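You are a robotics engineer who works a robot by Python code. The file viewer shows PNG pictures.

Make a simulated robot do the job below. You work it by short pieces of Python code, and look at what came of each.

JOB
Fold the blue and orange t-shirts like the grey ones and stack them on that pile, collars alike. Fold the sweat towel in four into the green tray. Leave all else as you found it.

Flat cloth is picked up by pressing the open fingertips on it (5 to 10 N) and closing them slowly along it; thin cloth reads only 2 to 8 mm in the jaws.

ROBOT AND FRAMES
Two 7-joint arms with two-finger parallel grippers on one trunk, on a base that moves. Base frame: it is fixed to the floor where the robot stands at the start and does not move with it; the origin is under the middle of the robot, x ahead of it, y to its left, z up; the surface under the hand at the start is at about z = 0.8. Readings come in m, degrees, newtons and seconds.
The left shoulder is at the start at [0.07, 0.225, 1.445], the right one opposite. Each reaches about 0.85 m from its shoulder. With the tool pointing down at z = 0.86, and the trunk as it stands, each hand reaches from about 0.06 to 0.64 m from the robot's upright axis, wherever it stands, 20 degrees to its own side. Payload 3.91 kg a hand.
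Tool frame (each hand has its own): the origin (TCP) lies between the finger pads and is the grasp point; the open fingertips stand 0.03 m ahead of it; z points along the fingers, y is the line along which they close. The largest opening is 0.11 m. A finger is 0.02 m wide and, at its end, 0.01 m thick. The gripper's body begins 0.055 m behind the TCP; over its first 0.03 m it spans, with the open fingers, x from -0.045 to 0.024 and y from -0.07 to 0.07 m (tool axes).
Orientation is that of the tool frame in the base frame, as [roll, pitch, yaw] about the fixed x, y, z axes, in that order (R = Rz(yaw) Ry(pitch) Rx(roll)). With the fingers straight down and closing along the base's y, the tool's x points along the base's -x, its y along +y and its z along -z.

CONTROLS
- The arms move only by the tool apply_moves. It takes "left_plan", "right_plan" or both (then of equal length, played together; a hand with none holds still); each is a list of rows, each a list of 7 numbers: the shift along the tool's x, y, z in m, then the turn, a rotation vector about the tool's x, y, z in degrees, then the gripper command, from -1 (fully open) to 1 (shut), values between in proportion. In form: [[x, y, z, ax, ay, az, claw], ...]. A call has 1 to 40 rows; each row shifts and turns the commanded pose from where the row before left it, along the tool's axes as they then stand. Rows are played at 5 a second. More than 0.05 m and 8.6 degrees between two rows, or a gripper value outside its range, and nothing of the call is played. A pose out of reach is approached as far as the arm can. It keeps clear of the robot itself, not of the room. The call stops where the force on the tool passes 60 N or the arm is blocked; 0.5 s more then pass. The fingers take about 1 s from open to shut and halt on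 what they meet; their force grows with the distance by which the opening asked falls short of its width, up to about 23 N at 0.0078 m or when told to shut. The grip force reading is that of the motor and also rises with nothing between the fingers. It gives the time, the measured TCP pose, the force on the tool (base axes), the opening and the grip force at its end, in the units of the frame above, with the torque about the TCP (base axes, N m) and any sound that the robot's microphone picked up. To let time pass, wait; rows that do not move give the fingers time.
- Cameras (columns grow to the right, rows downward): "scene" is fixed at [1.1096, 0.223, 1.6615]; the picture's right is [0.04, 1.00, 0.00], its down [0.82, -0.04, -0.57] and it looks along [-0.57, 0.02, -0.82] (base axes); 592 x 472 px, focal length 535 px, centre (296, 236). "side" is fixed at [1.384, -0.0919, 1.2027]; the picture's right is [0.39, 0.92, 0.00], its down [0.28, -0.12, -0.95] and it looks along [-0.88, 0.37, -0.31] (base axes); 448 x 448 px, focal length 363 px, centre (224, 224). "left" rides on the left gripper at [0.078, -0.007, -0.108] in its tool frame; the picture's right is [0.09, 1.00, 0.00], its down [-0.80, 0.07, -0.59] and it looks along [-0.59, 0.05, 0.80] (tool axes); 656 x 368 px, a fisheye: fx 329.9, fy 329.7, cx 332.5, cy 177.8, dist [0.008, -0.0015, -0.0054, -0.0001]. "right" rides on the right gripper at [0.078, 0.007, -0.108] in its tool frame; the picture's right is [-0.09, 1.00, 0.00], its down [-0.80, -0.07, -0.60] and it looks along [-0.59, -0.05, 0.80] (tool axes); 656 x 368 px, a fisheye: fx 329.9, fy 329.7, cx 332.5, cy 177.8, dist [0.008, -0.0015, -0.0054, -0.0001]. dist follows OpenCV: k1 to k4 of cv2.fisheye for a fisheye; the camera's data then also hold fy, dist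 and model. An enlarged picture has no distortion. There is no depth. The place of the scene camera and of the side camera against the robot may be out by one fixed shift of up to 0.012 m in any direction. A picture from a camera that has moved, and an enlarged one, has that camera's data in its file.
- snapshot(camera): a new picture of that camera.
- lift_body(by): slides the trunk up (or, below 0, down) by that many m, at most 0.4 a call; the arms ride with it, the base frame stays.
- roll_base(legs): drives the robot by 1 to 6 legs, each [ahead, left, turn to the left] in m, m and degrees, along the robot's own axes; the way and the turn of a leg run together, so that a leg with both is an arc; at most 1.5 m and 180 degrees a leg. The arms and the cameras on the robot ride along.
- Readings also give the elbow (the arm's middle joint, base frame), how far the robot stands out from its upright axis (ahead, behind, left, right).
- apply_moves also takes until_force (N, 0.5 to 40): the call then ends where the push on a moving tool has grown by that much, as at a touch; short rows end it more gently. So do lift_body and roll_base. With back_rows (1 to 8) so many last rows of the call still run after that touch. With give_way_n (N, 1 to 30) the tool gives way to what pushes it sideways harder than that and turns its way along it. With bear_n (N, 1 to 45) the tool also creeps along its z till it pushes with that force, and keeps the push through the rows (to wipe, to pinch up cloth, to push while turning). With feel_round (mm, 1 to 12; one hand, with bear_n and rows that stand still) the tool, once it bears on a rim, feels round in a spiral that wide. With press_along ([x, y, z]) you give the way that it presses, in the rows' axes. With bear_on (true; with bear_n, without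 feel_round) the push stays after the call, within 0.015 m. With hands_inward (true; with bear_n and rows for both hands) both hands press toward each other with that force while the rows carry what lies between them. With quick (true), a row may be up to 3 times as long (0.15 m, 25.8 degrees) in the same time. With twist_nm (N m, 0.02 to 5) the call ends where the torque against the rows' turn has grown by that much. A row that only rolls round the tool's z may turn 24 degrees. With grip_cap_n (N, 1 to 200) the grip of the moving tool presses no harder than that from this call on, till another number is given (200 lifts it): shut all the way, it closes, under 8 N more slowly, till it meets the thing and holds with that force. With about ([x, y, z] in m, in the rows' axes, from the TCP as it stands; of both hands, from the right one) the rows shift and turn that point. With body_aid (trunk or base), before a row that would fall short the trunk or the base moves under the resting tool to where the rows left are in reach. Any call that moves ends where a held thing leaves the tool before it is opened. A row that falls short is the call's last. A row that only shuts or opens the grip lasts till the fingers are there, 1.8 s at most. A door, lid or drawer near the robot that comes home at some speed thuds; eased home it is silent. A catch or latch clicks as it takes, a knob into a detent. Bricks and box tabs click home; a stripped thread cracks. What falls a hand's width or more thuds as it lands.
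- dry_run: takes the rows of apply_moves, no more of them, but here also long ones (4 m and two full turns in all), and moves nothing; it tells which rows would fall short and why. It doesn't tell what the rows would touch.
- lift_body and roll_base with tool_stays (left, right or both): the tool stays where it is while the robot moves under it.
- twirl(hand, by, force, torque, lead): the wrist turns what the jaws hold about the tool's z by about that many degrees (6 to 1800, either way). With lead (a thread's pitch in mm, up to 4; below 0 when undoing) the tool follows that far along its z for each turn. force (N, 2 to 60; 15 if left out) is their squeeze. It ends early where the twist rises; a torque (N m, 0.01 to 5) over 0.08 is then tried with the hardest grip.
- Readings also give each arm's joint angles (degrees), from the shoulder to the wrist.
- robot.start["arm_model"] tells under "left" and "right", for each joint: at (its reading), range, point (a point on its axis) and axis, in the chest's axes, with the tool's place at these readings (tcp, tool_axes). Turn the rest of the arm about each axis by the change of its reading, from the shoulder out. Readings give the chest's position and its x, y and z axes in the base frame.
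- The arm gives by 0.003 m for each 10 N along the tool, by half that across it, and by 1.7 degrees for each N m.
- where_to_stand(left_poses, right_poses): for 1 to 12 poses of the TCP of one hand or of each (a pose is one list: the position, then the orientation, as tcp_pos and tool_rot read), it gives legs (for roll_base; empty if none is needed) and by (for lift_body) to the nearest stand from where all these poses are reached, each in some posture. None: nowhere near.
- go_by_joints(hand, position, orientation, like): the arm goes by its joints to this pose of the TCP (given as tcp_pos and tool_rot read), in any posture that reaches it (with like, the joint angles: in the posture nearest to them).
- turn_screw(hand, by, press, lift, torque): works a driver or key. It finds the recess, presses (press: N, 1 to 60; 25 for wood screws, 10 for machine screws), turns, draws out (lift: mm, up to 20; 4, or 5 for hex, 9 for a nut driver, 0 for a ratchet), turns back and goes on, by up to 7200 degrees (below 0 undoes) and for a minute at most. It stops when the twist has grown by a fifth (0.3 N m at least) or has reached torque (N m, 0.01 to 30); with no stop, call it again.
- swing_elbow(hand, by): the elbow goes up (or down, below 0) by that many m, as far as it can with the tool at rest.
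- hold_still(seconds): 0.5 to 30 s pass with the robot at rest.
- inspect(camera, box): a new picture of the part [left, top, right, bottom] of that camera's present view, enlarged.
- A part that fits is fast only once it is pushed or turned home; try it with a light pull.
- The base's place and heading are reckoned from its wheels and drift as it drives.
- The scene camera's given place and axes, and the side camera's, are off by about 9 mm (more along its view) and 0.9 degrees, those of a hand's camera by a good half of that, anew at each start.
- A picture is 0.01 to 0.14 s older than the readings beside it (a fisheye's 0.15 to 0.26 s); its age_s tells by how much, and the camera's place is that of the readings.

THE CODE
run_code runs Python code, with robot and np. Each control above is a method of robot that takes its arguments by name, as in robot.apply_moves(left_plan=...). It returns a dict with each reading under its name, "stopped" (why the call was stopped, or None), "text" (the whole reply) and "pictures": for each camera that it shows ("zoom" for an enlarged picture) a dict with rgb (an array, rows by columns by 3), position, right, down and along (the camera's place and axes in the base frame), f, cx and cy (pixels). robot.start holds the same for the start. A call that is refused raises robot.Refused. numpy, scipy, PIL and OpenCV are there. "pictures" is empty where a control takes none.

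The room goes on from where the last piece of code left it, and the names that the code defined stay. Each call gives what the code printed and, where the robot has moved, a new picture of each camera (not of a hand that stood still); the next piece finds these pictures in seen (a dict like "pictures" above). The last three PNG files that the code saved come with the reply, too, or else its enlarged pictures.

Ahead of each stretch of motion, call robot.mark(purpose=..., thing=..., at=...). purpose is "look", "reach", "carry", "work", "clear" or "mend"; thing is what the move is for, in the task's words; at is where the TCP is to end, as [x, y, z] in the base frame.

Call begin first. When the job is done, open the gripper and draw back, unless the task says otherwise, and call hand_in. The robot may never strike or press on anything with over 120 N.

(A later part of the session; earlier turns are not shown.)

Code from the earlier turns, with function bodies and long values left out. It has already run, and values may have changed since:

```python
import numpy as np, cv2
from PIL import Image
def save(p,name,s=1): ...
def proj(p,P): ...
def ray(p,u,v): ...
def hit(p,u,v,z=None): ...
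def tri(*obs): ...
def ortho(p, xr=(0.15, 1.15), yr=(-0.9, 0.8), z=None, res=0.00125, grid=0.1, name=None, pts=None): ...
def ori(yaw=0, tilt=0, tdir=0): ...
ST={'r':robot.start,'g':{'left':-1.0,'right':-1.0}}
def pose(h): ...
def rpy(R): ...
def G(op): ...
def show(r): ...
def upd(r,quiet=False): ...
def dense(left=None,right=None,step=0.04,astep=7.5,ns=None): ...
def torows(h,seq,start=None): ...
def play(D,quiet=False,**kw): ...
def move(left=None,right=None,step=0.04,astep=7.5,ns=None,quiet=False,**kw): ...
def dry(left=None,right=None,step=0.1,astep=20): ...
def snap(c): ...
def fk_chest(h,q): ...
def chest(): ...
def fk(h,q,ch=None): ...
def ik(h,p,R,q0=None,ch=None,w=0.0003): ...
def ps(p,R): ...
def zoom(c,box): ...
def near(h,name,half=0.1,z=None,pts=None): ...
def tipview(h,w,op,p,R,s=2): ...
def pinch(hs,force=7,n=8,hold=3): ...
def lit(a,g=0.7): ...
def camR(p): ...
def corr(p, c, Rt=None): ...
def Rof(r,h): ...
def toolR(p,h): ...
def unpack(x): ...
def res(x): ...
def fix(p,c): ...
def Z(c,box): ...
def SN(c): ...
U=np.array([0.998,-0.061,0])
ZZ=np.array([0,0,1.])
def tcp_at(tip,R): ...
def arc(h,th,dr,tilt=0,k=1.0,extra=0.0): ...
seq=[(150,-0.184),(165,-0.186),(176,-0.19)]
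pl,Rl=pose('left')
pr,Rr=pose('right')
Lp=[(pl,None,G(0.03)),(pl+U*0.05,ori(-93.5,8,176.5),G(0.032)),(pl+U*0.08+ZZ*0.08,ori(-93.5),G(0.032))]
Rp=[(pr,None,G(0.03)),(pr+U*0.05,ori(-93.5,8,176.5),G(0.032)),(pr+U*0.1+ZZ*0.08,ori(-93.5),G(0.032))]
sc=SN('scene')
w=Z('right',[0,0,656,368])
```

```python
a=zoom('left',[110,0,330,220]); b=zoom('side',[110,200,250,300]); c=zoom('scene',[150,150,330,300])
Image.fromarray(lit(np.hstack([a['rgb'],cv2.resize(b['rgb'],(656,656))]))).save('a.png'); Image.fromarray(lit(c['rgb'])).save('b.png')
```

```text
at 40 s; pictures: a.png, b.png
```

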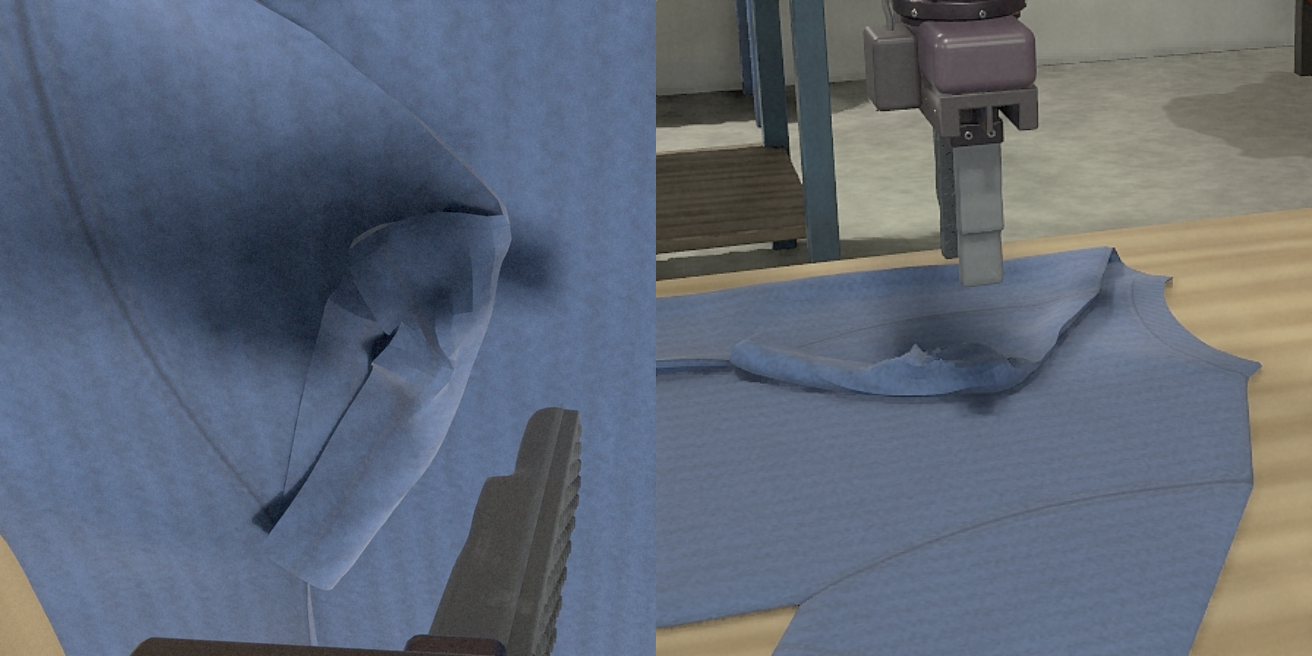

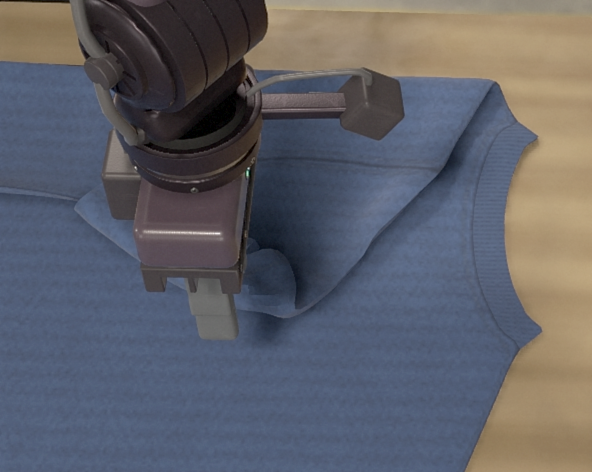

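```python
robot.mark(purpose='reach',thing='blue t-shirt, far hem corner and far sleeve',at=[0.81,0.112,0.835])
r=upd(robot.roll_base(legs=[[0.18,0.0,0.0]]))
Lp=[((0.81,0.112,0.87),ori(-93.5),G(0.032))]; Rp=[((0.651,-0.393,0.87),ori(-93.5),G(0.032))]
d=dry(left=Lp+[((0.81,0.112,0.83),)],right=Rp+[((0.651,-0.393,0.83),)],step=0.03,astep=7)
```

```text
t 42.8 stopped: None
  left [0.761, 0.1133, 0.9307] [-179.8, -0.2, 86.5] F [0.2, 1.2, 0.9] op 0.0332 gf 0.1 q [93.5, 30.1, -117.8, 68.4, -66.7, 11.9, 36.7] el [0.518, 0.236, 1.303]
  right [0.6455, -0.3774, 0.9262] [-179.8, -0.2, 86.4] F [-0.3, 0.5, 0.1] op 0.0304 gf 0.0 q [6.4, 4.6, -0.9, 105.8, 12.9, -112.6, 81.9] el [0.302, -0.373, 1.001]
  base [0.1795, -0.1248, 0.1] chest [0.185, -0.1234, 1.2957]
every row is in reach
at 43 s; pictures: scene, right, left, side
```

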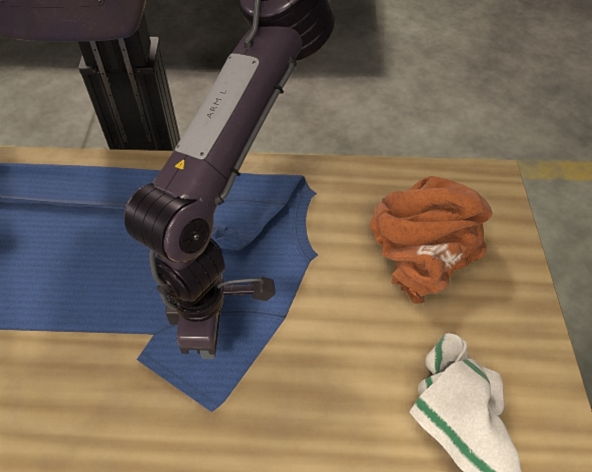

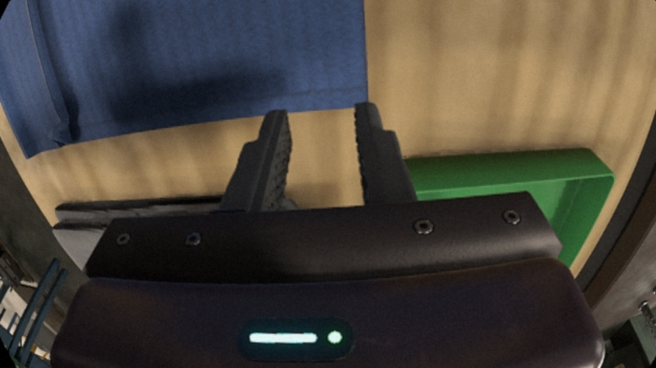

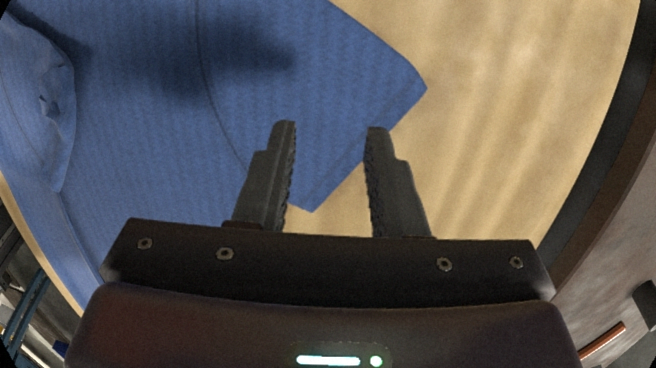

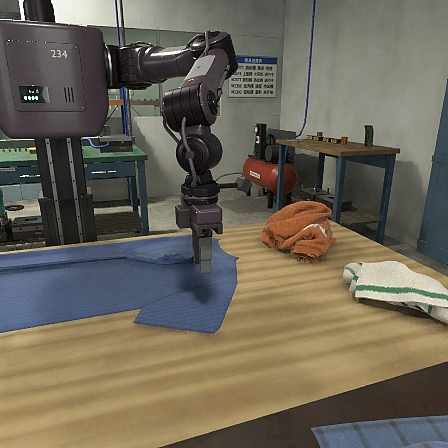

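```python
def foot(p,R,op): return [np.asarray(p)+R@np.array([a,b,0]) for a in(-.01,.01) for b in(-op/2-0.009,-op/2,op/2,op/2+0.009)]
def near(h,c,R,op,half=0.08,z=0.803,box=(160,0,500,230)):
    w=Z(h,box)
    return ortho(w,xr=(c[0]-half,c[0]+half),yr=(c[1]-half,c[1]+half),res=half/300,grid=0.02,z=z,pts=foot(c,R,op))[:600,:600]
Image.fromarray(lit(np.hstack([near('right',(0.651,-0.393,0.83),ori(-93.5),0.032),near('left',(0.81,0.112,0.83),ori(-93.5),0.032)]))).save('a.png')
```

```text
at 43 s; pictures: a.png
```

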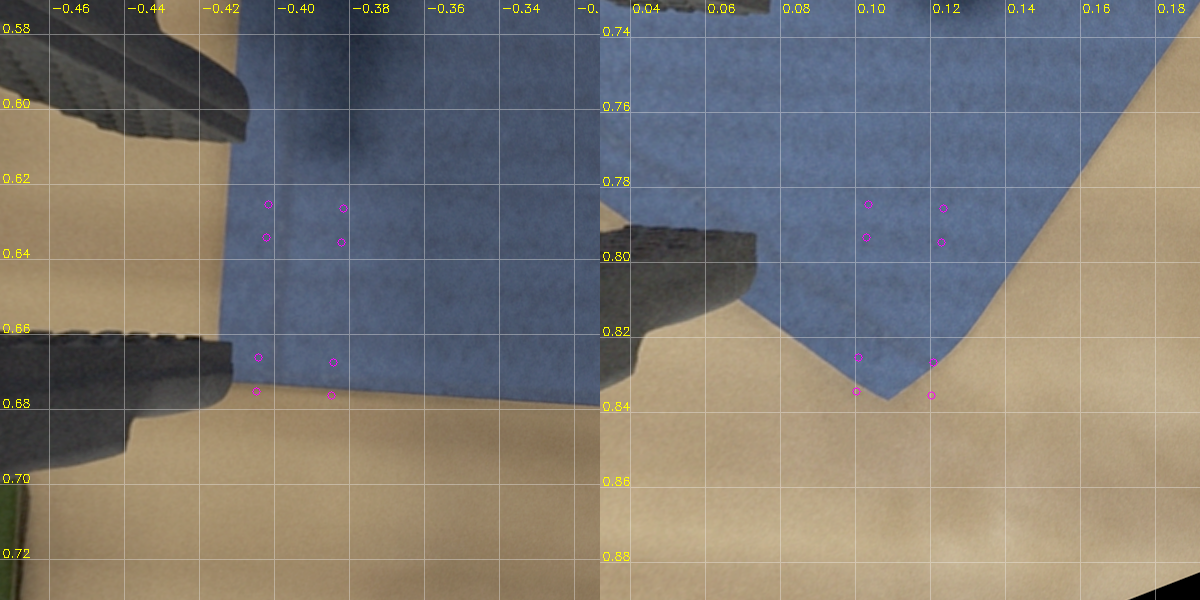

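```python
def godown(L=None,R=None,z0=0.842,z1=0.8335):
    kw={}
    for h,w in(('left',L),('right',R)):
        if w is not None:
            xy,Rr,op=w; kw[h]=[((xy[0],xy[1],z0+0.025),Rr,G(op)),((xy[0],xy[1],z0),),((xy[0],xy[1],z1),)]
    return move(**kw,step=[0.035,0.0125,0.0045],quiet=True)
r=godown(L=((0.8085,0.111),ori(-93.5),0.031),R=((0.650,-0.394),ori(-93.5),0.031)); show(r)
robot.mark(purpose='work',thing='pinch blue t-shirt at far hem corner and sleeve',at=[0.8085,0.111,0.832])
r=pinch(['left','right'],hold=2)
a=zoom('right',[230,20,430,220]);b=zoom('left',[230,20,430,220])
Image.fromarray(lit(np.hstack([a['rgb'],b['rgb']]))).save('a.png')
sc=SN('scene'); ortho(sc,xr=(0.2,0.9),yr=(-0.5,0.4),res=0.001,name='b.png',z=0.806)
```

```text
t 46.0 stopped: None
  left [0.8078, 0.1107, 0.8338] [179.7, -0.1, 86.4] F [0.7, 0.8, 1.2] op 0.0315 gf 0.0 q [78.1, 11.5, -123.6, 31.7, -58.6, 22.3, 26.8] el [0.538, 0.144, 1.224]
  right [0.6501, -0.3947, 0.834] [-179.7, -0.2, 86.4] F [0.3, 1.3, 2.2] op 0.0304 gf 0.1 q [4.2, 1.8, 2.9, 93.3, 13.2, -97.8, 77.3] el [0.29, -0.359, 0.998]
  base [0.1795, -0.1249, 0.1] chest [0.1848, -0.1235, 1.2957]
   left joints allow a turn about the tool's z of: [220.0, -160.0] | right joints allow a turn about the tool's z of: [140.0, -80.0]
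t 54.8 stopped: None
  left [0.8078, 0.1106, 0.8319] [179.8, 0.4, 86.6] F [-0.7, 0.1, 7.4] op 0.0019 gf 6.7 q [77.2, 10.4, -124.3, 29.1, -58.3, 23.9, 26.3] el [0.538, 0.138, 1.219]
  right [0.6498, -0.3938, 0.8328] [179.8, 0.1, 86.3] F [-0.5, 0.2, 6.9] op 0.0 gf 1.8 q [4.1, 2.0, 2.4, 93.1, 13.5, -97.1, 77.6] el [0.29, -0.36, 0.998]
  base [0.1794, -0.1249, 0.1] chest [0.1829, -0.1239, 1.2958]
   left joints allow a turn about the tool's z of: [220.0, -160.0] | right joints allow a turn about the tool's z of: [140.0, -80.0]
at 55 s; pictures: scene, right, left, side, a.png, b.png
```

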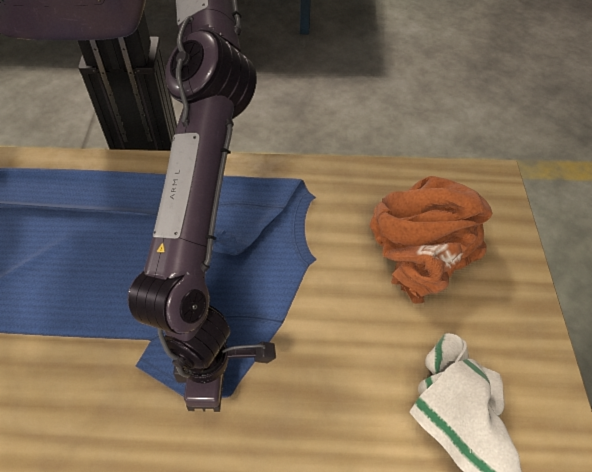

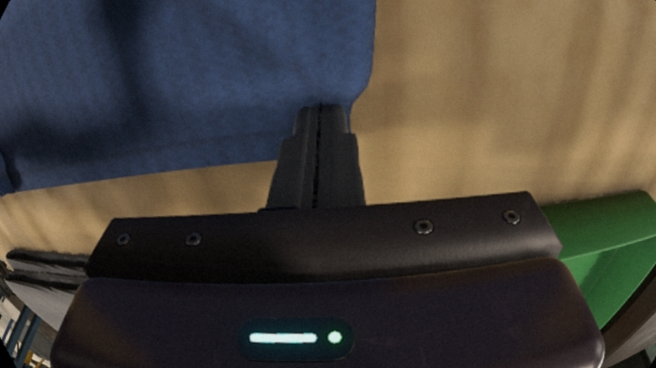

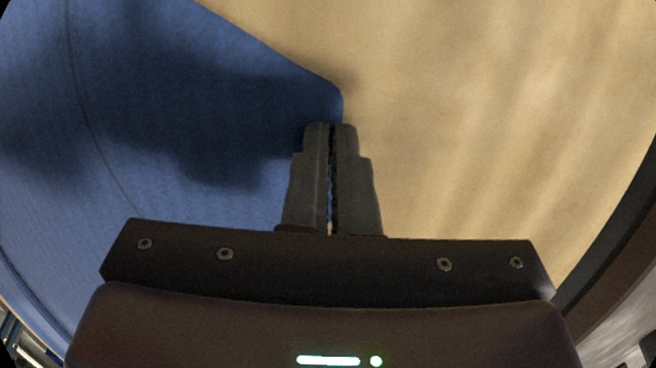

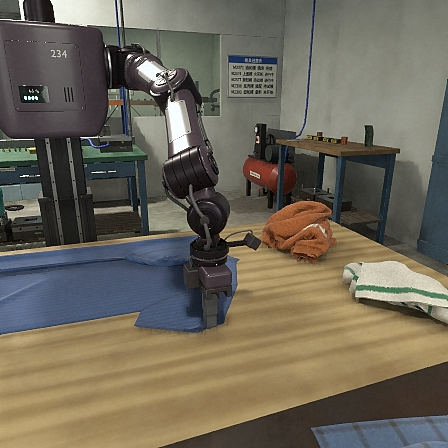

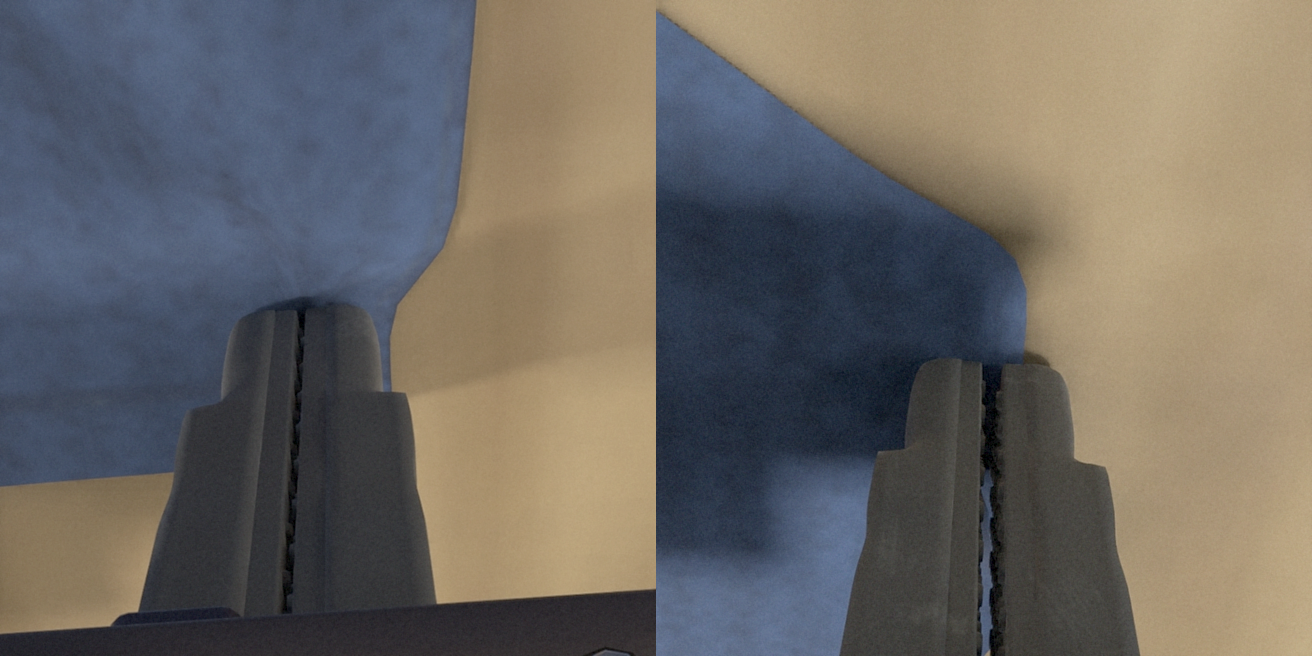

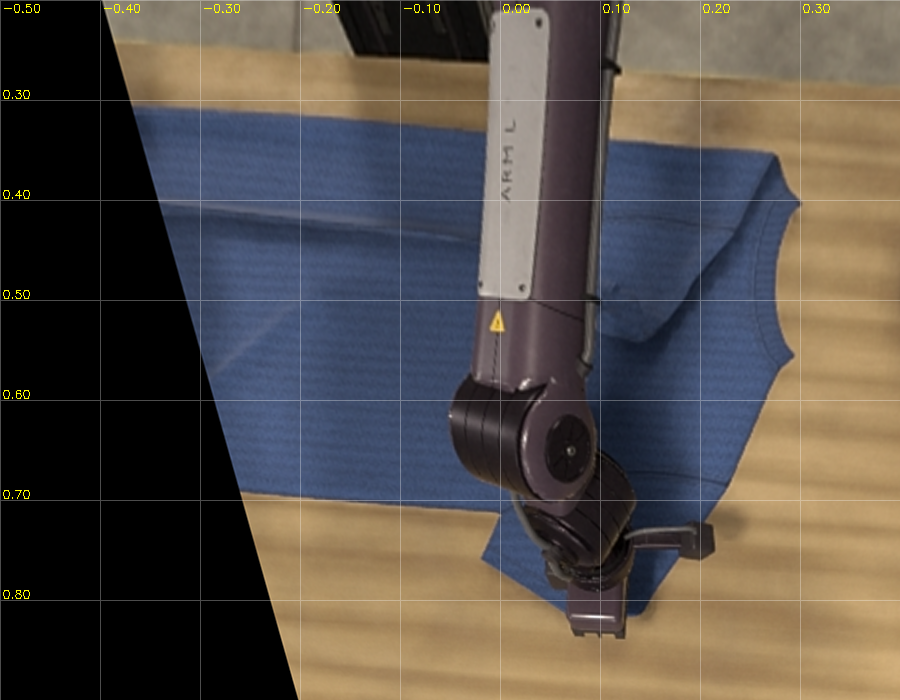

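```python
print(r['text']); print(ST['g'])
r2=robot.snapshot(camera='left'); print(r2['text'])
a=zoom('side',[170,270,260,350]); Image.fromarray(lit(a['rgb'])).save('a.png')
```

```text
clock: 54.8
left_tcp_pos: [0.8078, 0.1106, 0.8319]
left_tool_rot: [179.8, 0.4, 86.6]
left_contact_force: [-0.7, 0.1, 7.4]
left_mean force: [-0.66, 0.45, 6.91]
left_moment: [-0.22, 0.02, -0.11]
left_opening: 0.0019
left_grasp_force: 6.7
left_joint angles: [77.2, 10.4, -124.3, 29.1, -58.3, 23.9, 26.3]
left_elbow: [0.538, 0.138, 1.219]
right_tcp_pos: [0.6498, -0.3938, 0.8328]
right_tool_rot: [179.8, 0.1, 86.3]
right_contact_force: [-0.5, 0.2, 6.9]
right_mean force: [-0.41, 0.14, 6.7]
right_moment: [0.05, 0.02, -0.11]
right_opening: 0.0
right_grasp_force: 1.8
right_joint angles: [4.1, 2.0, 2.4, 93.1, 13.5, -97.1, 77.6]
right_elbow: [0.29, -0.36, 0.998]
left joints allow a turn about the tool's z of: [220.0, -160.0]
right joints allow a turn about the tool's z of: [140.0, -80.0]
trunk travel left (down, up): [-0.791, 0.149]
robot x, y, heading: [0.1794, -0.1249, 0.1]
stands out: [0.69, 0.26, 0.34, 0.31]
chest position: [0.1829, -0.1239, 1.2958]
chest axes: [[1.0, -0.0024, -0.0028], [0.0024, 1.0, 0.0001], [0.0028, -0.0001, 1.0]]
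{'left': 1.0, 'right': 1.0}
taken
at 55 s; pictures: a.png
```

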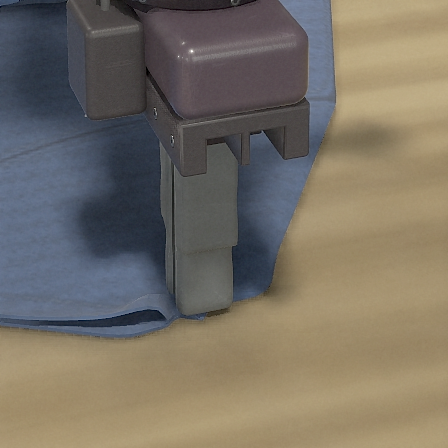

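```python
r=move(left=[((0.805,0.111,0.852),ori(-93.5),1.0)],right=[((0.647,-0.394,0.85),ori(-93.5),1.0)],step=0.007)
a=zoom('right',[230,20,430,220]);b=zoom('left',[230,20,430,220])
Image.fromarray(lit(np.hstack([a['rgb'],b['rgb']]))).save('a.png')
a=zoom('side',[150,250,260,350]); Image.fromarray(lit(a['rgb'])).save('b.png')
```

```text
t 55.7 stopped: stopped in row 3 (left hand): the held thing left the tool; the commanded pose is now the measured one
  left [0.8049, 0.111, 0.8461] [179.9, -0.1, 86.5] F [-0.4, 0.9, 0.0] op 0.0 gf 0.0 q [79.9, 13.7, -121.9, 35.8, -60.2, 20.3, 27.1] el [0.539, 0.155, 1.234]
  right [0.6471, -0.3936, 0.8439] [-179.9, 0.1, 86.9] F [1.3, -0.4, -1.9] op 0.0 gf 0.2 q [3.6, 2.4, 2.2, 95.4, 13.5, -99.3, 77.4] el [0.288, -0.362, 0.998]
  base [0.1795, -0.1248, 0.1] chest [0.1844, -0.1236, 1.2957]
   left joints allow a turn about the tool's z of: [220.0, -180.0] | right joints allow a turn about the tool's z of: [140.0, -70.0] | stopped in row 3 (left hand): the held thing left the tool; the commanded pose is now the measured one
at 56 s; pictures: scene, right, left, side, a.png, b.png
```

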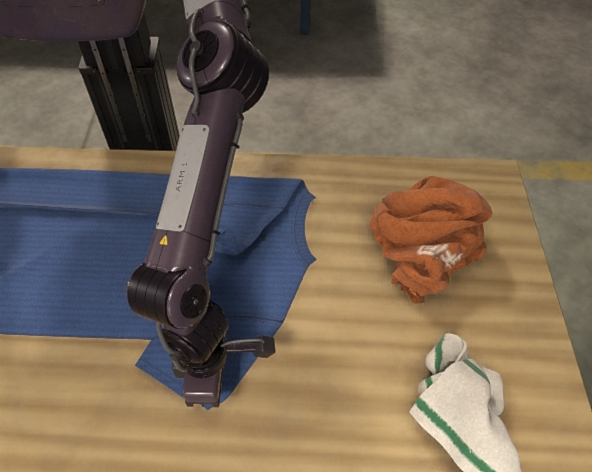

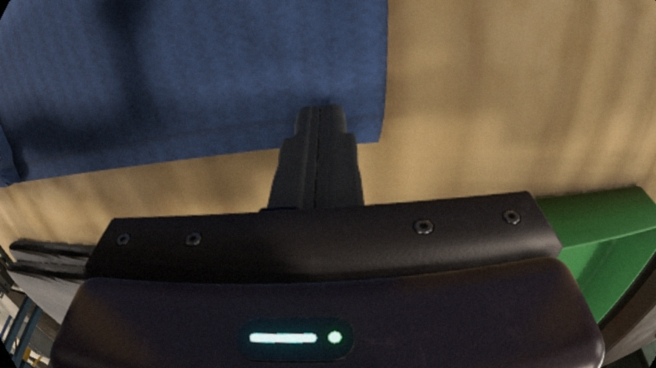

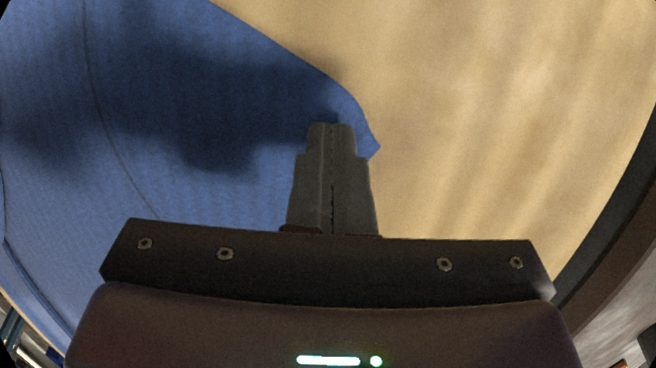

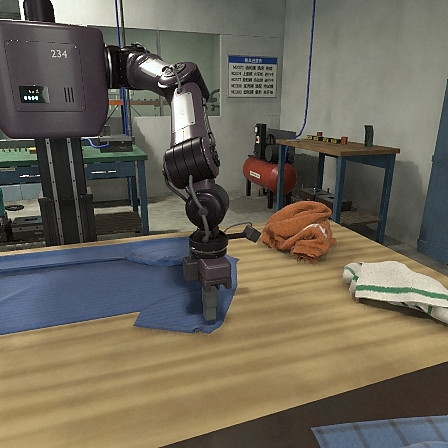

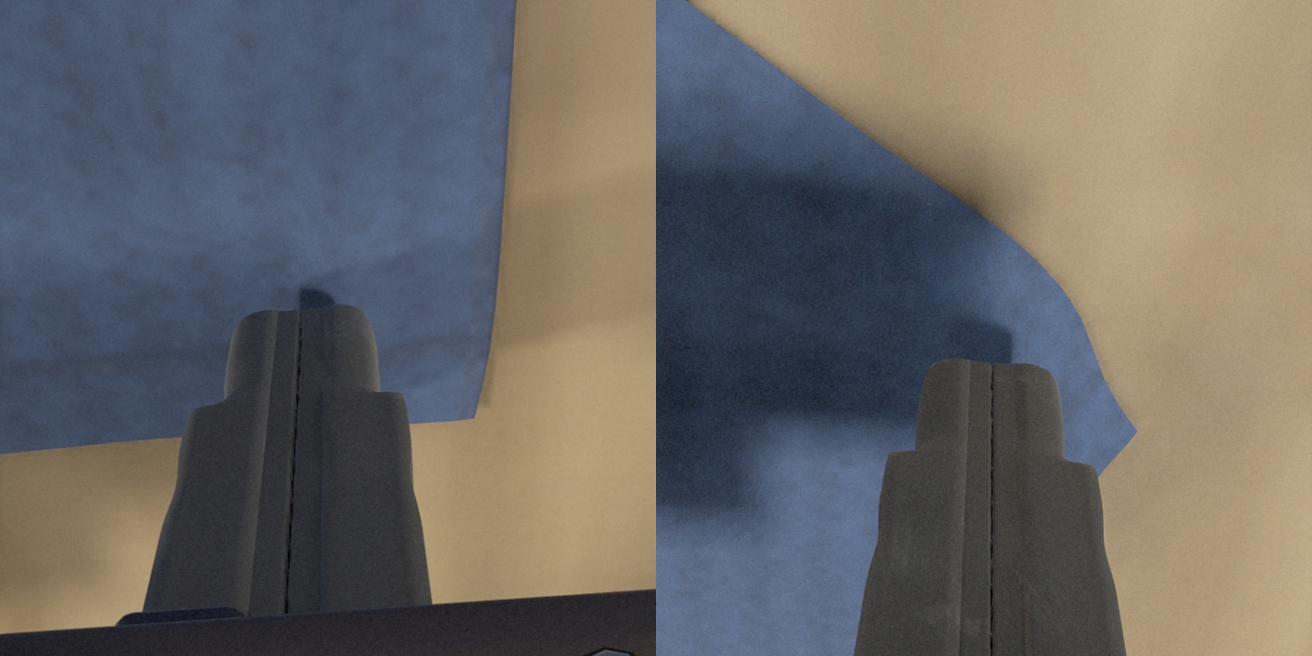

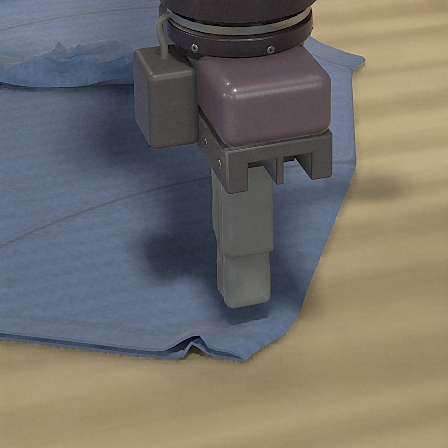

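```python
Image.fromarray(lit(np.hstack([near('right',(0.6455,-0.393,0.83),ori(-93.5),0.045),near('left',(0.795,0.111,0.83),ori(-93.5),0.045)]))).save('a.png')
```

```text
at 56 s; pictures: a.png
```

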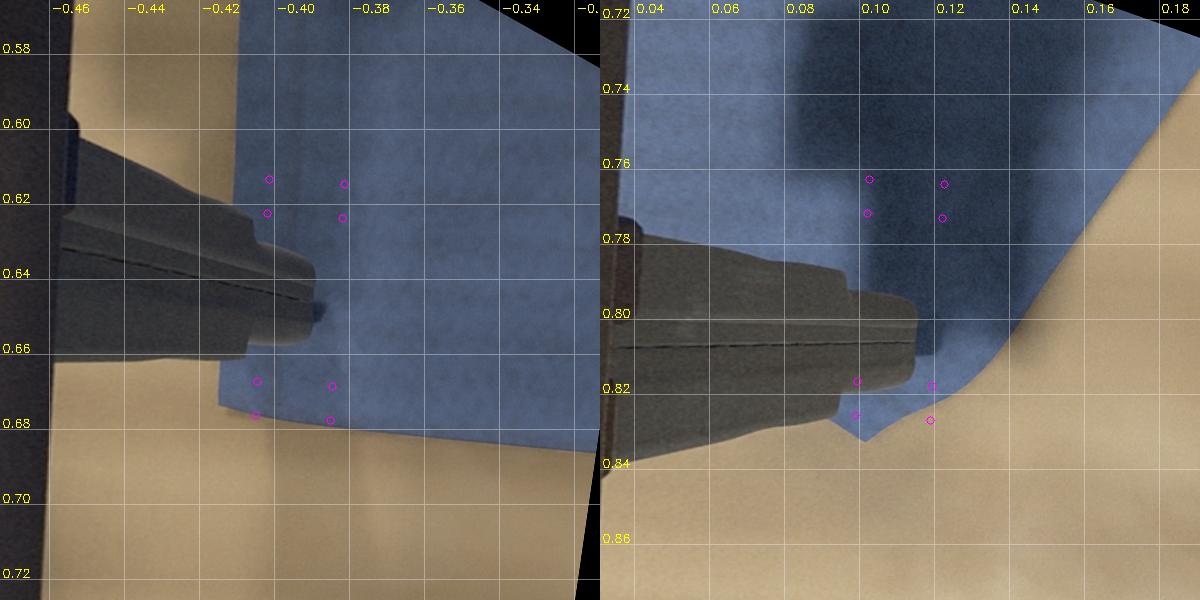

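```python
def pinch(hs,force=8,hold=2,shift=None,dstep=0.0056,quiet=False):
    pl={}; n=int(max(round((1-ST['g'][h])*0.055/dstep) for h in hs))
    for h in hs:
        g0=ST['g'][h]; op=(1-g0)*0.055; R=pose(h)[1]
        d=np.zeros(3) if shift is None or h not in shift else R.T@np.asarray(shift[h],float)*op/2/n
        d=[float(d[0]),float(d[1]),0.0]
        pl[h+'_plan']=[[0,0,0,0,0,0,g0]]*hold+[[*d,0,0,0,(float(g0+(1-g0)*(k+1)/n) if k<n-1 else 1.0)] for k in range(n)]+[[0,0,0,0,0,0,1.0]]*2
    r=robot.apply_moves(**pl,bear_n=force)
    for h in hs: ST['g'][h]=1.0
    return upd(r,quiet)
robot.mark(purpose='mend',thing='pinch blue t-shirt again at far hem corner and sleeve',at=[0.792,0.109,0.832])
r=move(left=[((0.792,0.109,0.846),ori(-93.5),G(0.045)),((0.792,0.109,0.8335),)],right=[((0.6455,-0.393,0.845),ori(-93.5),G(0.045)),((0.6455,-0.393,0.8335),)],ns=[3,3],quiet=True); show(r)
r=pinch(['left','right'],shift={'left':-U,'right':-U})
a=zoom('right',[230,20,430,220]);b=zoom('left',[230,20,430,220])
Image.fromarray(lit(np.hstack([a['rgb'],b['rgb']]))).save('a.png')
sc=SN('scene'); ortho(sc,xr=(0.2,0.9),yr=(-0.5,0.4),res=0.001,name='b.png',z=0.806)
```

```text
t 57.6 stopped: None
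  left [0.7926, 0.1092, 0.8339] [-179.9, -0.1, 86.6] F [-0.2, 1.1, 1.0] op 0.0451 gf 0.0 q [79.2, 16.1, -120.2, 40.4, -59.4, 16.9, 28.5] el [0.536, 0.167, 1.231]
  right [0.6456, -0.3928, 0.8336] [-180.0, 0.1, 86.5] F [0.8, 0.1, 2.7] op 0.0445 gf 0.0 q [3.1, 2.0, 2.2, 94.4, 13.7, -97.6, 77.5] el [0.285, -0.36, 0.998]
  base [0.1794, -0.1249, 0.1] chest [0.1849, -0.1237, 1.2957]
   left joints allow a turn about the tool's z of: [220.0, -360.0] | right joints allow a turn about the tool's z of: [140.0, -80.0]
t 60.2 stopped: None
  left [0.7718, 0.11, 0.832] [179.8, 0.2, 86.6] F [1.0, 1.4, 7.3] op 0.0034 gf 22.4 q [79.9, 21.9, -117.9, 50.6, -58.6, 11.7, 31.1] el [0.529, 0.196, 1.237]
  right [0.625, -0.3914, 0.8326] [179.6, -0.2, 86.7] F [4.0, 1.4, 7.5] op 0.0073 gf 4.0 q [-0.9, 1.5, 2.6, 98.5, 14.1, -97.3, 76.7] el [0.264, -0.358, 0.996]
  base [0.1795, -0.1249, 0.1] chest [0.1836, -0.1235, 1.2958]
   left joints allow a turn about the tool's z of: [220.0, -170.0] | right joints allow a turn about the tool's z of: [140.0, -80.0]
at 60 s; pictures: scene, right, left, side, a.png, b.png
```

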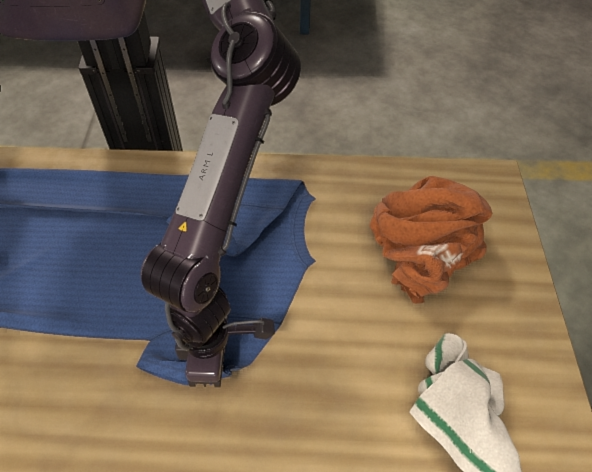

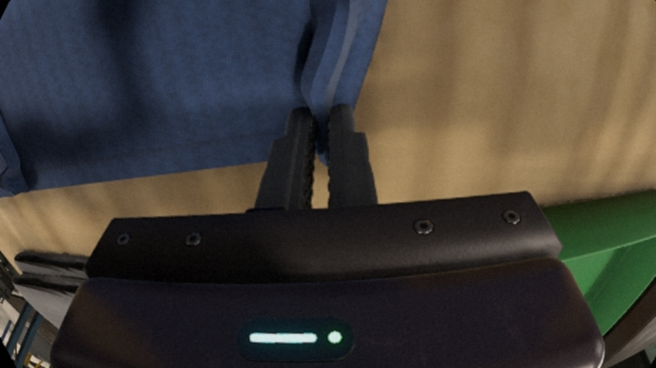

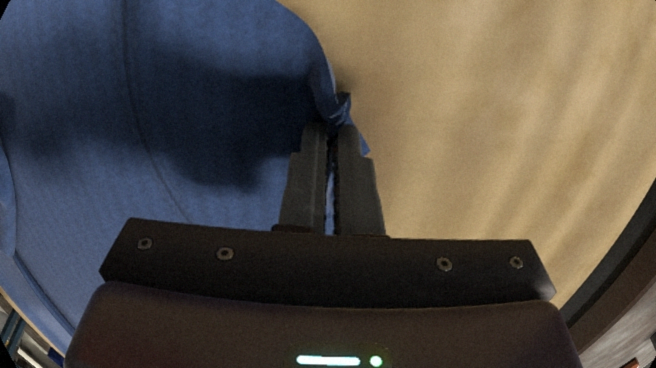

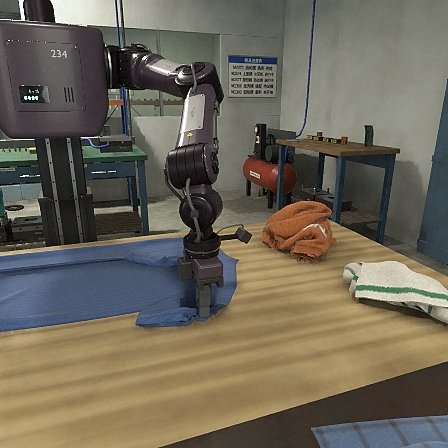

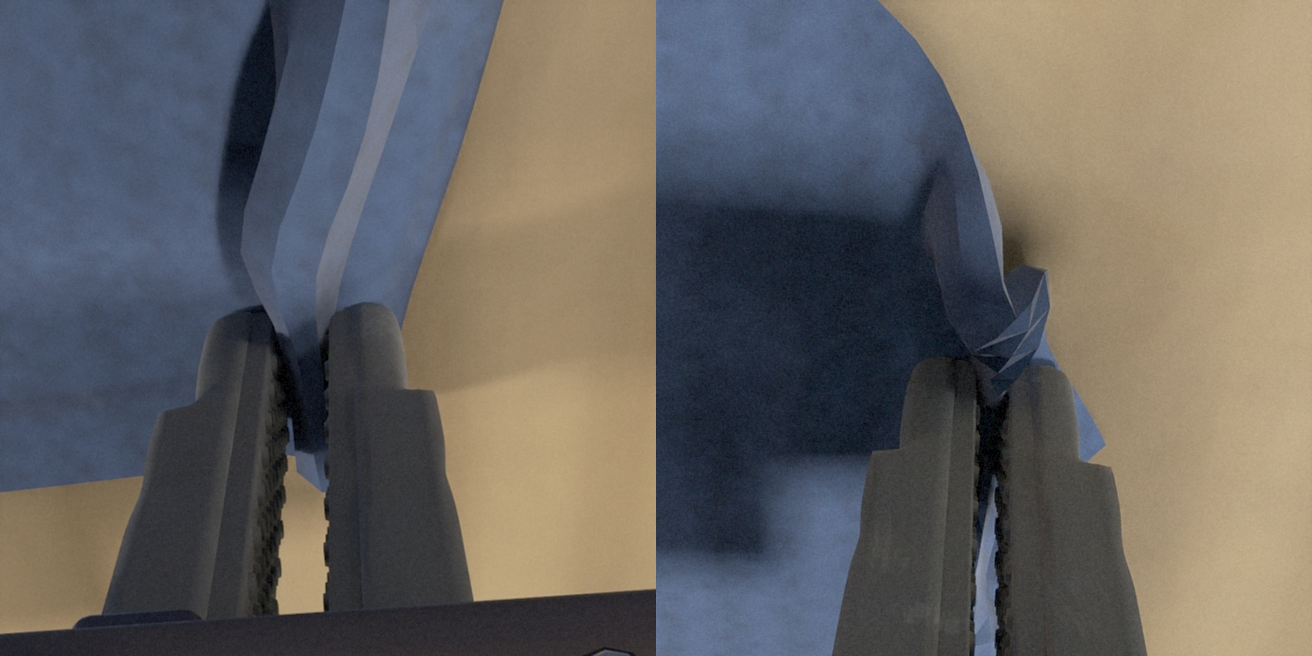

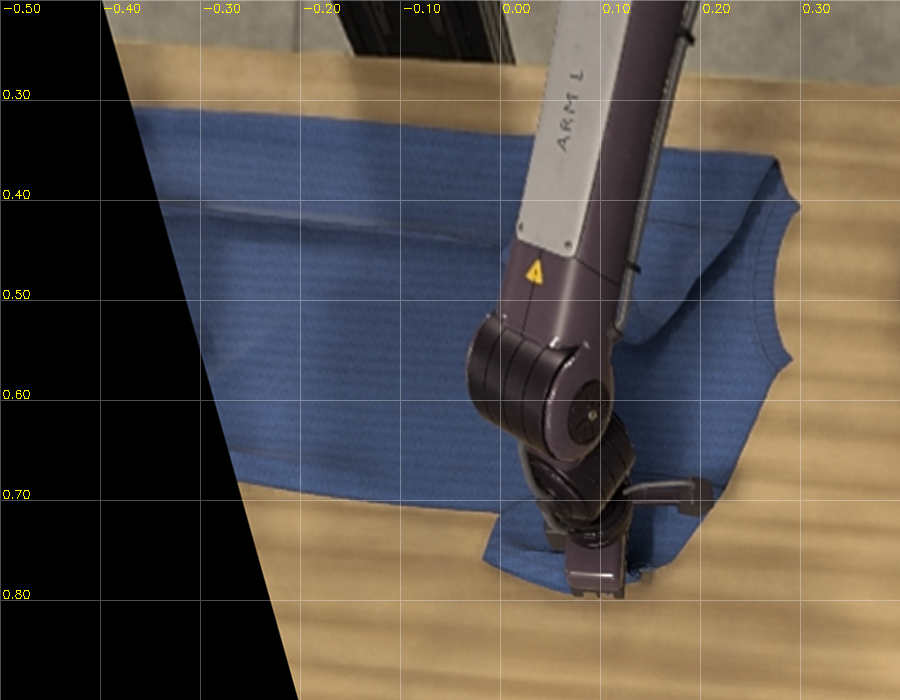

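```python
rad={'left':0.161,'right':0.051}
FL={'left':np.array([0.609,0.121,0.803]),'right':np.array([0.572,-0.388,0.803])}
def arc2(h,th,tilt=0,k=0.9,extra=0.0,short=0.0):
    R=ori(-93.5,tilt,-3.5); t=np.radians(th)
    tip=FL[h]+U*(rad[h]*np.cos(t)+short)+ZZ*(rad[h]*np.sin(t)*k+extra)
    return (tcp_at(tip,R),R,1.0)
ths=[12,30,50,70,90,110,130,150,165,176]
Lp=[arc2('left',t,max(0,(t-60)/116*38),0.88,0.016*t/176,0.016*(t/176)**2) for t in ths]
Rp=[arc2('right',t,max(0,(t-60)/116*38),0.95,0.008*t/176,0.006*(t/176)**2) for t in ths]
print(Lp[0][0],Lp[-1][0],Rp[0][0],Rp[-1][0])
d=dry(left=Lp,right=Rp,step=0.022,astep=7)
```

```text
[0.7662 0.1114 0.8635] [0.4462 0.1309 0.8525] [ 0.6218 -0.391   0.8436] [ 0.5088 -0.3841  0.838 ]
every row is in reach
at 60 s; pictures: scene, side
```

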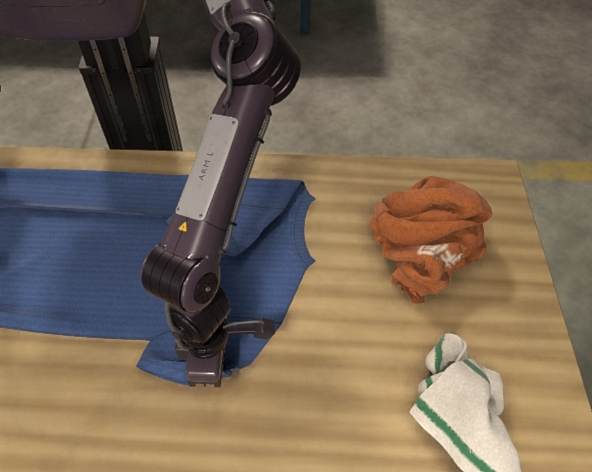

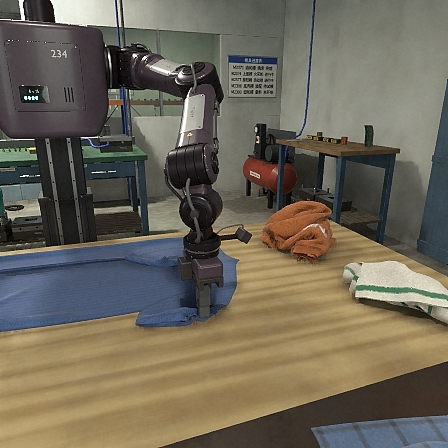

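```python
robot.mark(purpose='work',thing='fold far side of blue t-shirt',at=[0.446,0.131,0.853])
r=move(left=Lp[:2],right=Rp[:2],step=0.018)
if not r['stopped'] and min(r['left_opening'],r['right_opening'])>0.0015:
    r=move(left=Lp[2:],right=Rp[2:],step=0.022)
sc=SN('scene'); ortho(sc,xr=(0.2,0.9),yr=(-0.5,0.4),res=0.001,name='a.png',z=0.808)
w=Z('right',[0,0,656,368]); ortho(w,xr=(0.25,0.75),yr=(-0.5,-0.1),res=0.0007,name='b.png',z=0.808)
```

```text
t 61.8 stopped: None
  left [0.7474, 0.1129, 0.9035] [-179.8, -0.3, 86.5] F [-1.1, 1.4, -0.2] op 0.0034 gf 22.8 q [88.5, 31.9, -113.8, 69.5, -66.6, 6.9, 35.9] el [0.514, 0.244, 1.281]
  right [0.6144, -0.3902, 0.8541] [-179.4, 0.4, 86.4] F [0.6, 0.9, -0.7] op 0.004 gf 23.5 q [-2.1, 3.3, 1.0, 103.1, 14.8, -101.8, 78.2] el [0.258, -0.367, 0.996]
  base [0.1794, -0.1249, 0.1] chest [0.1846, -0.1234, 1.2957]
   left joints allow a turn about the tool's z of: [220.0, -150.0] | right joints allow a turn about the tool's z of: [130.0, -70.0]
t 68.1 stopped: None
  left [0.4471, 0.1307, 0.8516] [141.9, 0.2, 86.6] F [-0.7, 0.9, 2.7] op 0.0034 gf 23.0 q [50.7, 75.0, -139.4, 130.7, 52.0, -42.5, -30.9] el [0.311, 0.387, 1.227]
  right [0.5083, -0.3833, 0.8382] [141.8, 0.0, 86.5] F [0.2, -0.1, 3.7] op 0.0038 gf 22.7 q [-46.3, -7.7, 9.6, 125.8, -9.0, -40.6, 90.0] el [0.047, -0.312, 1.076]
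  base [0.1794, -0.1249, 0.1] chest [0.1805, -0.1224, 1.2957]
   left joints allow a turn about the tool's z of: [140.0, -200.0] | right joints allow a turn about the tool's z of: [0.0, -320.0]
at 68 s; pictures: scene, right, left, side, a.png, b.png
```

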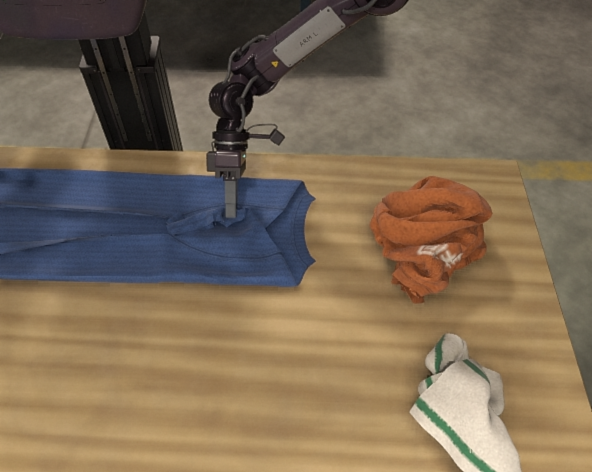

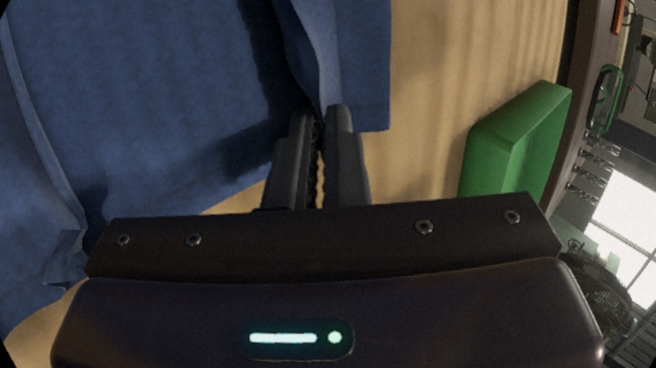

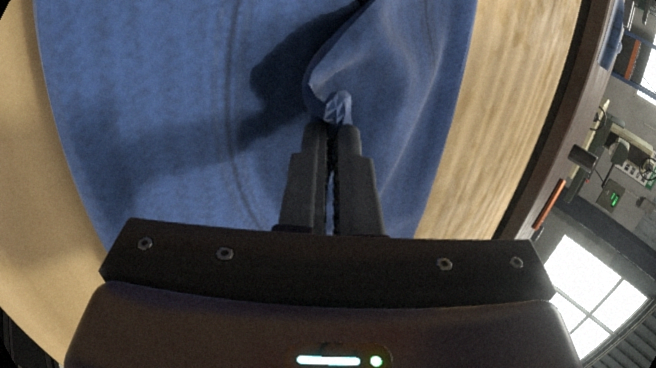

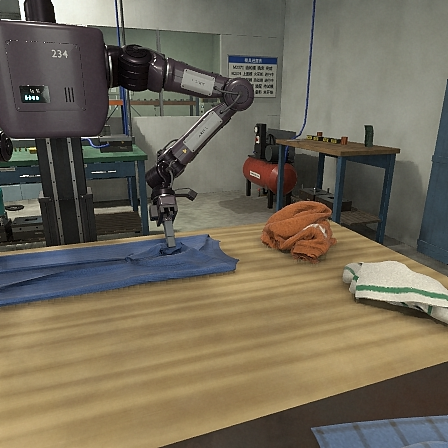

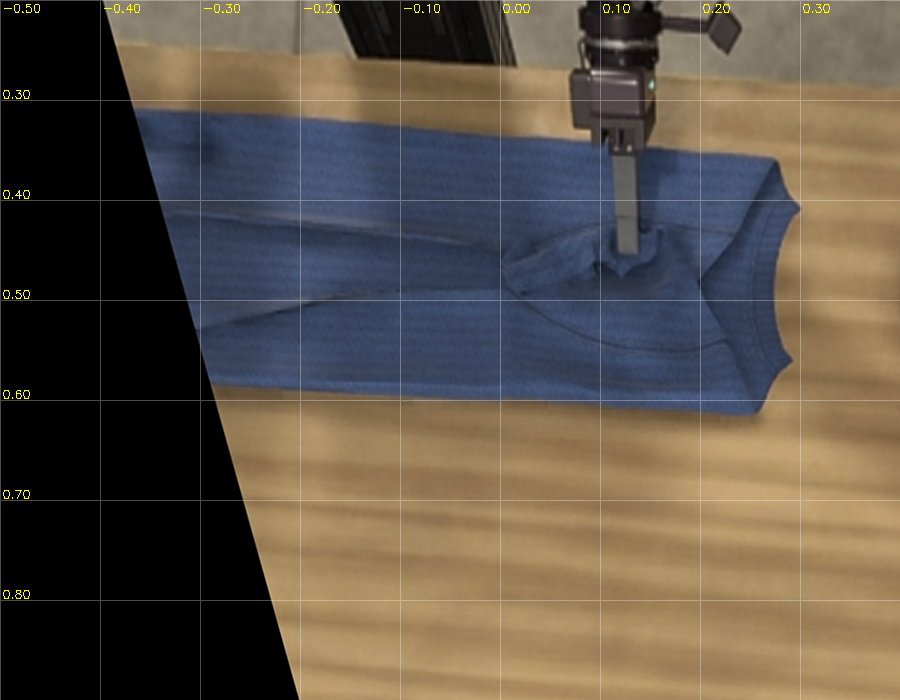

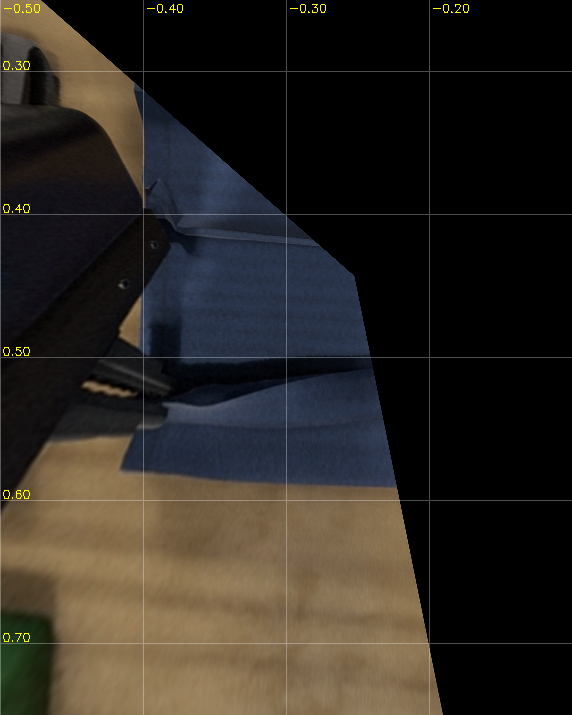

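```python
robot.mark(purpose='clear',thing='far flap of blue t-shirt',at=[0.41,0.13,0.93])
def tip(h): p,R=pose(h); return p+R[:,2]*0.03
tl,tr=tip('left'),tip('right')
Ra,Rb,Rc=ori(-93.5,34,-3.5),ori(-93.5,15,-3.5),ori(-93.5,5,-3.5)
Lp=[(tcp_at(tl-U*0.004+ZZ*0.004,Ra),Ra,G(0.03)),(tcp_at(tl-U*0.008+ZZ*0.004,Ra),Ra),(tcp_at(tl-U*0.06+ZZ*0.0,Rb),Rb),(tcp_at(tl-U*0.07+ZZ*0.07,Rc),Rc)]
Rp=[(tcp_at(tr-U*0.004+ZZ*0.006,Ra),Ra,G(0.03)),(tcp_at(tr-U*0.008+ZZ*0.007,Ra),Ra),(tcp_at(tr-U*0.065+ZZ*0.002,Rb),Rb),(tcp_at(tr-U*0.08+ZZ*0.08,Rc),Rc)]
d=dry(left=Lp,right=Rp,step=0.02,astep=7)
if 'every row' in d['text']:
    r=move(left=Lp,right=Rp,step=0.02,ns=[2,2,4,3])
    sc=SN('scene'); ortho(sc,xr=(0.2,0.9),yr=(-0.5,0.4),res=0.001,name='a.png',z=0.808)
    w=Z('right',[0,0,656,368]); ortho(w,xr=(0.25,0.75),yr=(-0.5,-0.1),res=0.0007,name='b.png',z=0.808)
```

```text
left hand would fall short: row 8, 9 (row 8: joint 4 at its end (1 is at the shoulder); short by 0.016 m and 2.0 degrees; the last pose is in reach with the trunk moved by 0.05 m; with body_aid the robot looks for a place from which the rows are in reach)
right hand would fall short: row 7, 8, 9 (row 7: the arm would meet the robot's body; short by 0.02 m and 2.0 degrees; another posture of the arm reaches the last pose; with body_aid the robot looks for a place from which the rows are in reach)
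at 68 s; pictures: scene, side
```

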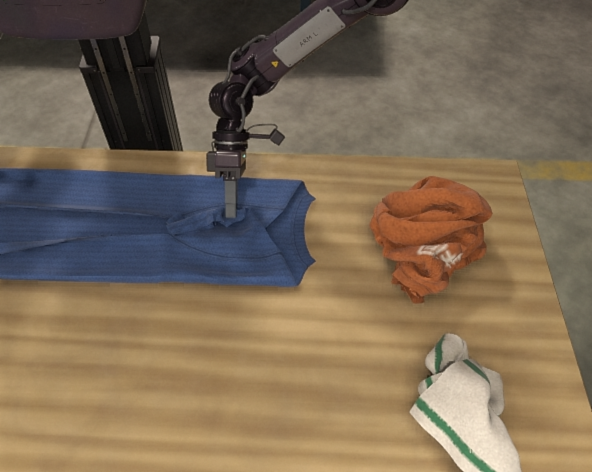

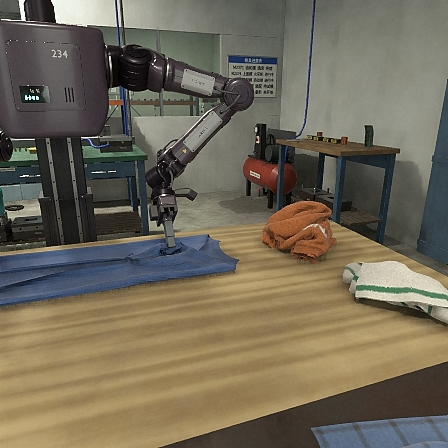

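```python
d=dry(left=Lp[:3],right=Rp[:3],step=0.02,astep=7)
if 'every row' in d['text']:
    r=move(left=Lp[:3],right=Rp[:3],step=0.02,ns=[2,2,4])
    r=upd(robot.lift_body(by=0.14))
    sc=SN('scene'); ortho(sc,xr=(0.2,0.9),yr=(-0.5,0.4),res=0.001,name='a.png',z=0.808)
    w=Z('right',[0,0,656,368]); ortho(w,xr=(0.25,0.75),yr=(-0.5,-0.1),res=0.0007,name='b.png',z=0.808)
```

```text
every row is in reach
t 70.3 stopped: None
  left [0.3976, 0.1342, 0.8569] [165.3, 0.0, 86.4] F [1.1, 1.5, 0.8] op 0.0302 gf 0.2 q [57.3, 87.3, -122.1, 138.5, -15.9, -48.6, 10.3] el [0.271, 0.4, 1.271]
  right [0.4548, -0.3805, 0.846] [164.8, -0.3, 86.4] F [1.4, -0.3, 0.8] op 0.0298 gf 0.0 q [-44.0, -10.7, 12.2, 131.7, -14.3, -71.3, 91.8] el [0.057, -0.297, 1.071]
  base [0.1794, -0.1248, 0.1] chest [0.1806, -0.1223, 1.2965]
   left joints allow a turn about the tool's z of: [180.0, -160.0] | right joints allow a turn about the tool's z of: [0.0, -360.0]
t 72.6 stopped: None
  left [0.3979, 0.1344, 0.9967] [165.3, 0.0, 86.4] F [-0.6, 0.7, 0.3] op 0.0302 gf 0.2 q [50.3, 87.7, -114.8, 138.8, -16.5, -48.6, 10.3] el [0.268, 0.4, 1.41]
  right [0.4548, -0.3799, 0.9853] [164.8, -0.3, 86.4] F [-0.4, 1.2, -1.5] op 0.0298 gf 0.1 q [-44.2, -9.6, 12.4, 131.8, -16.8, -71.3, 95.0] el [0.056, -0.303, 1.209]
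  base [0.1794, -0.1249, 0.1] chest [0.1808, -0.1223, 1.435]
at 73 s; pictures: scene, right, left, side, a.png, b.png
```

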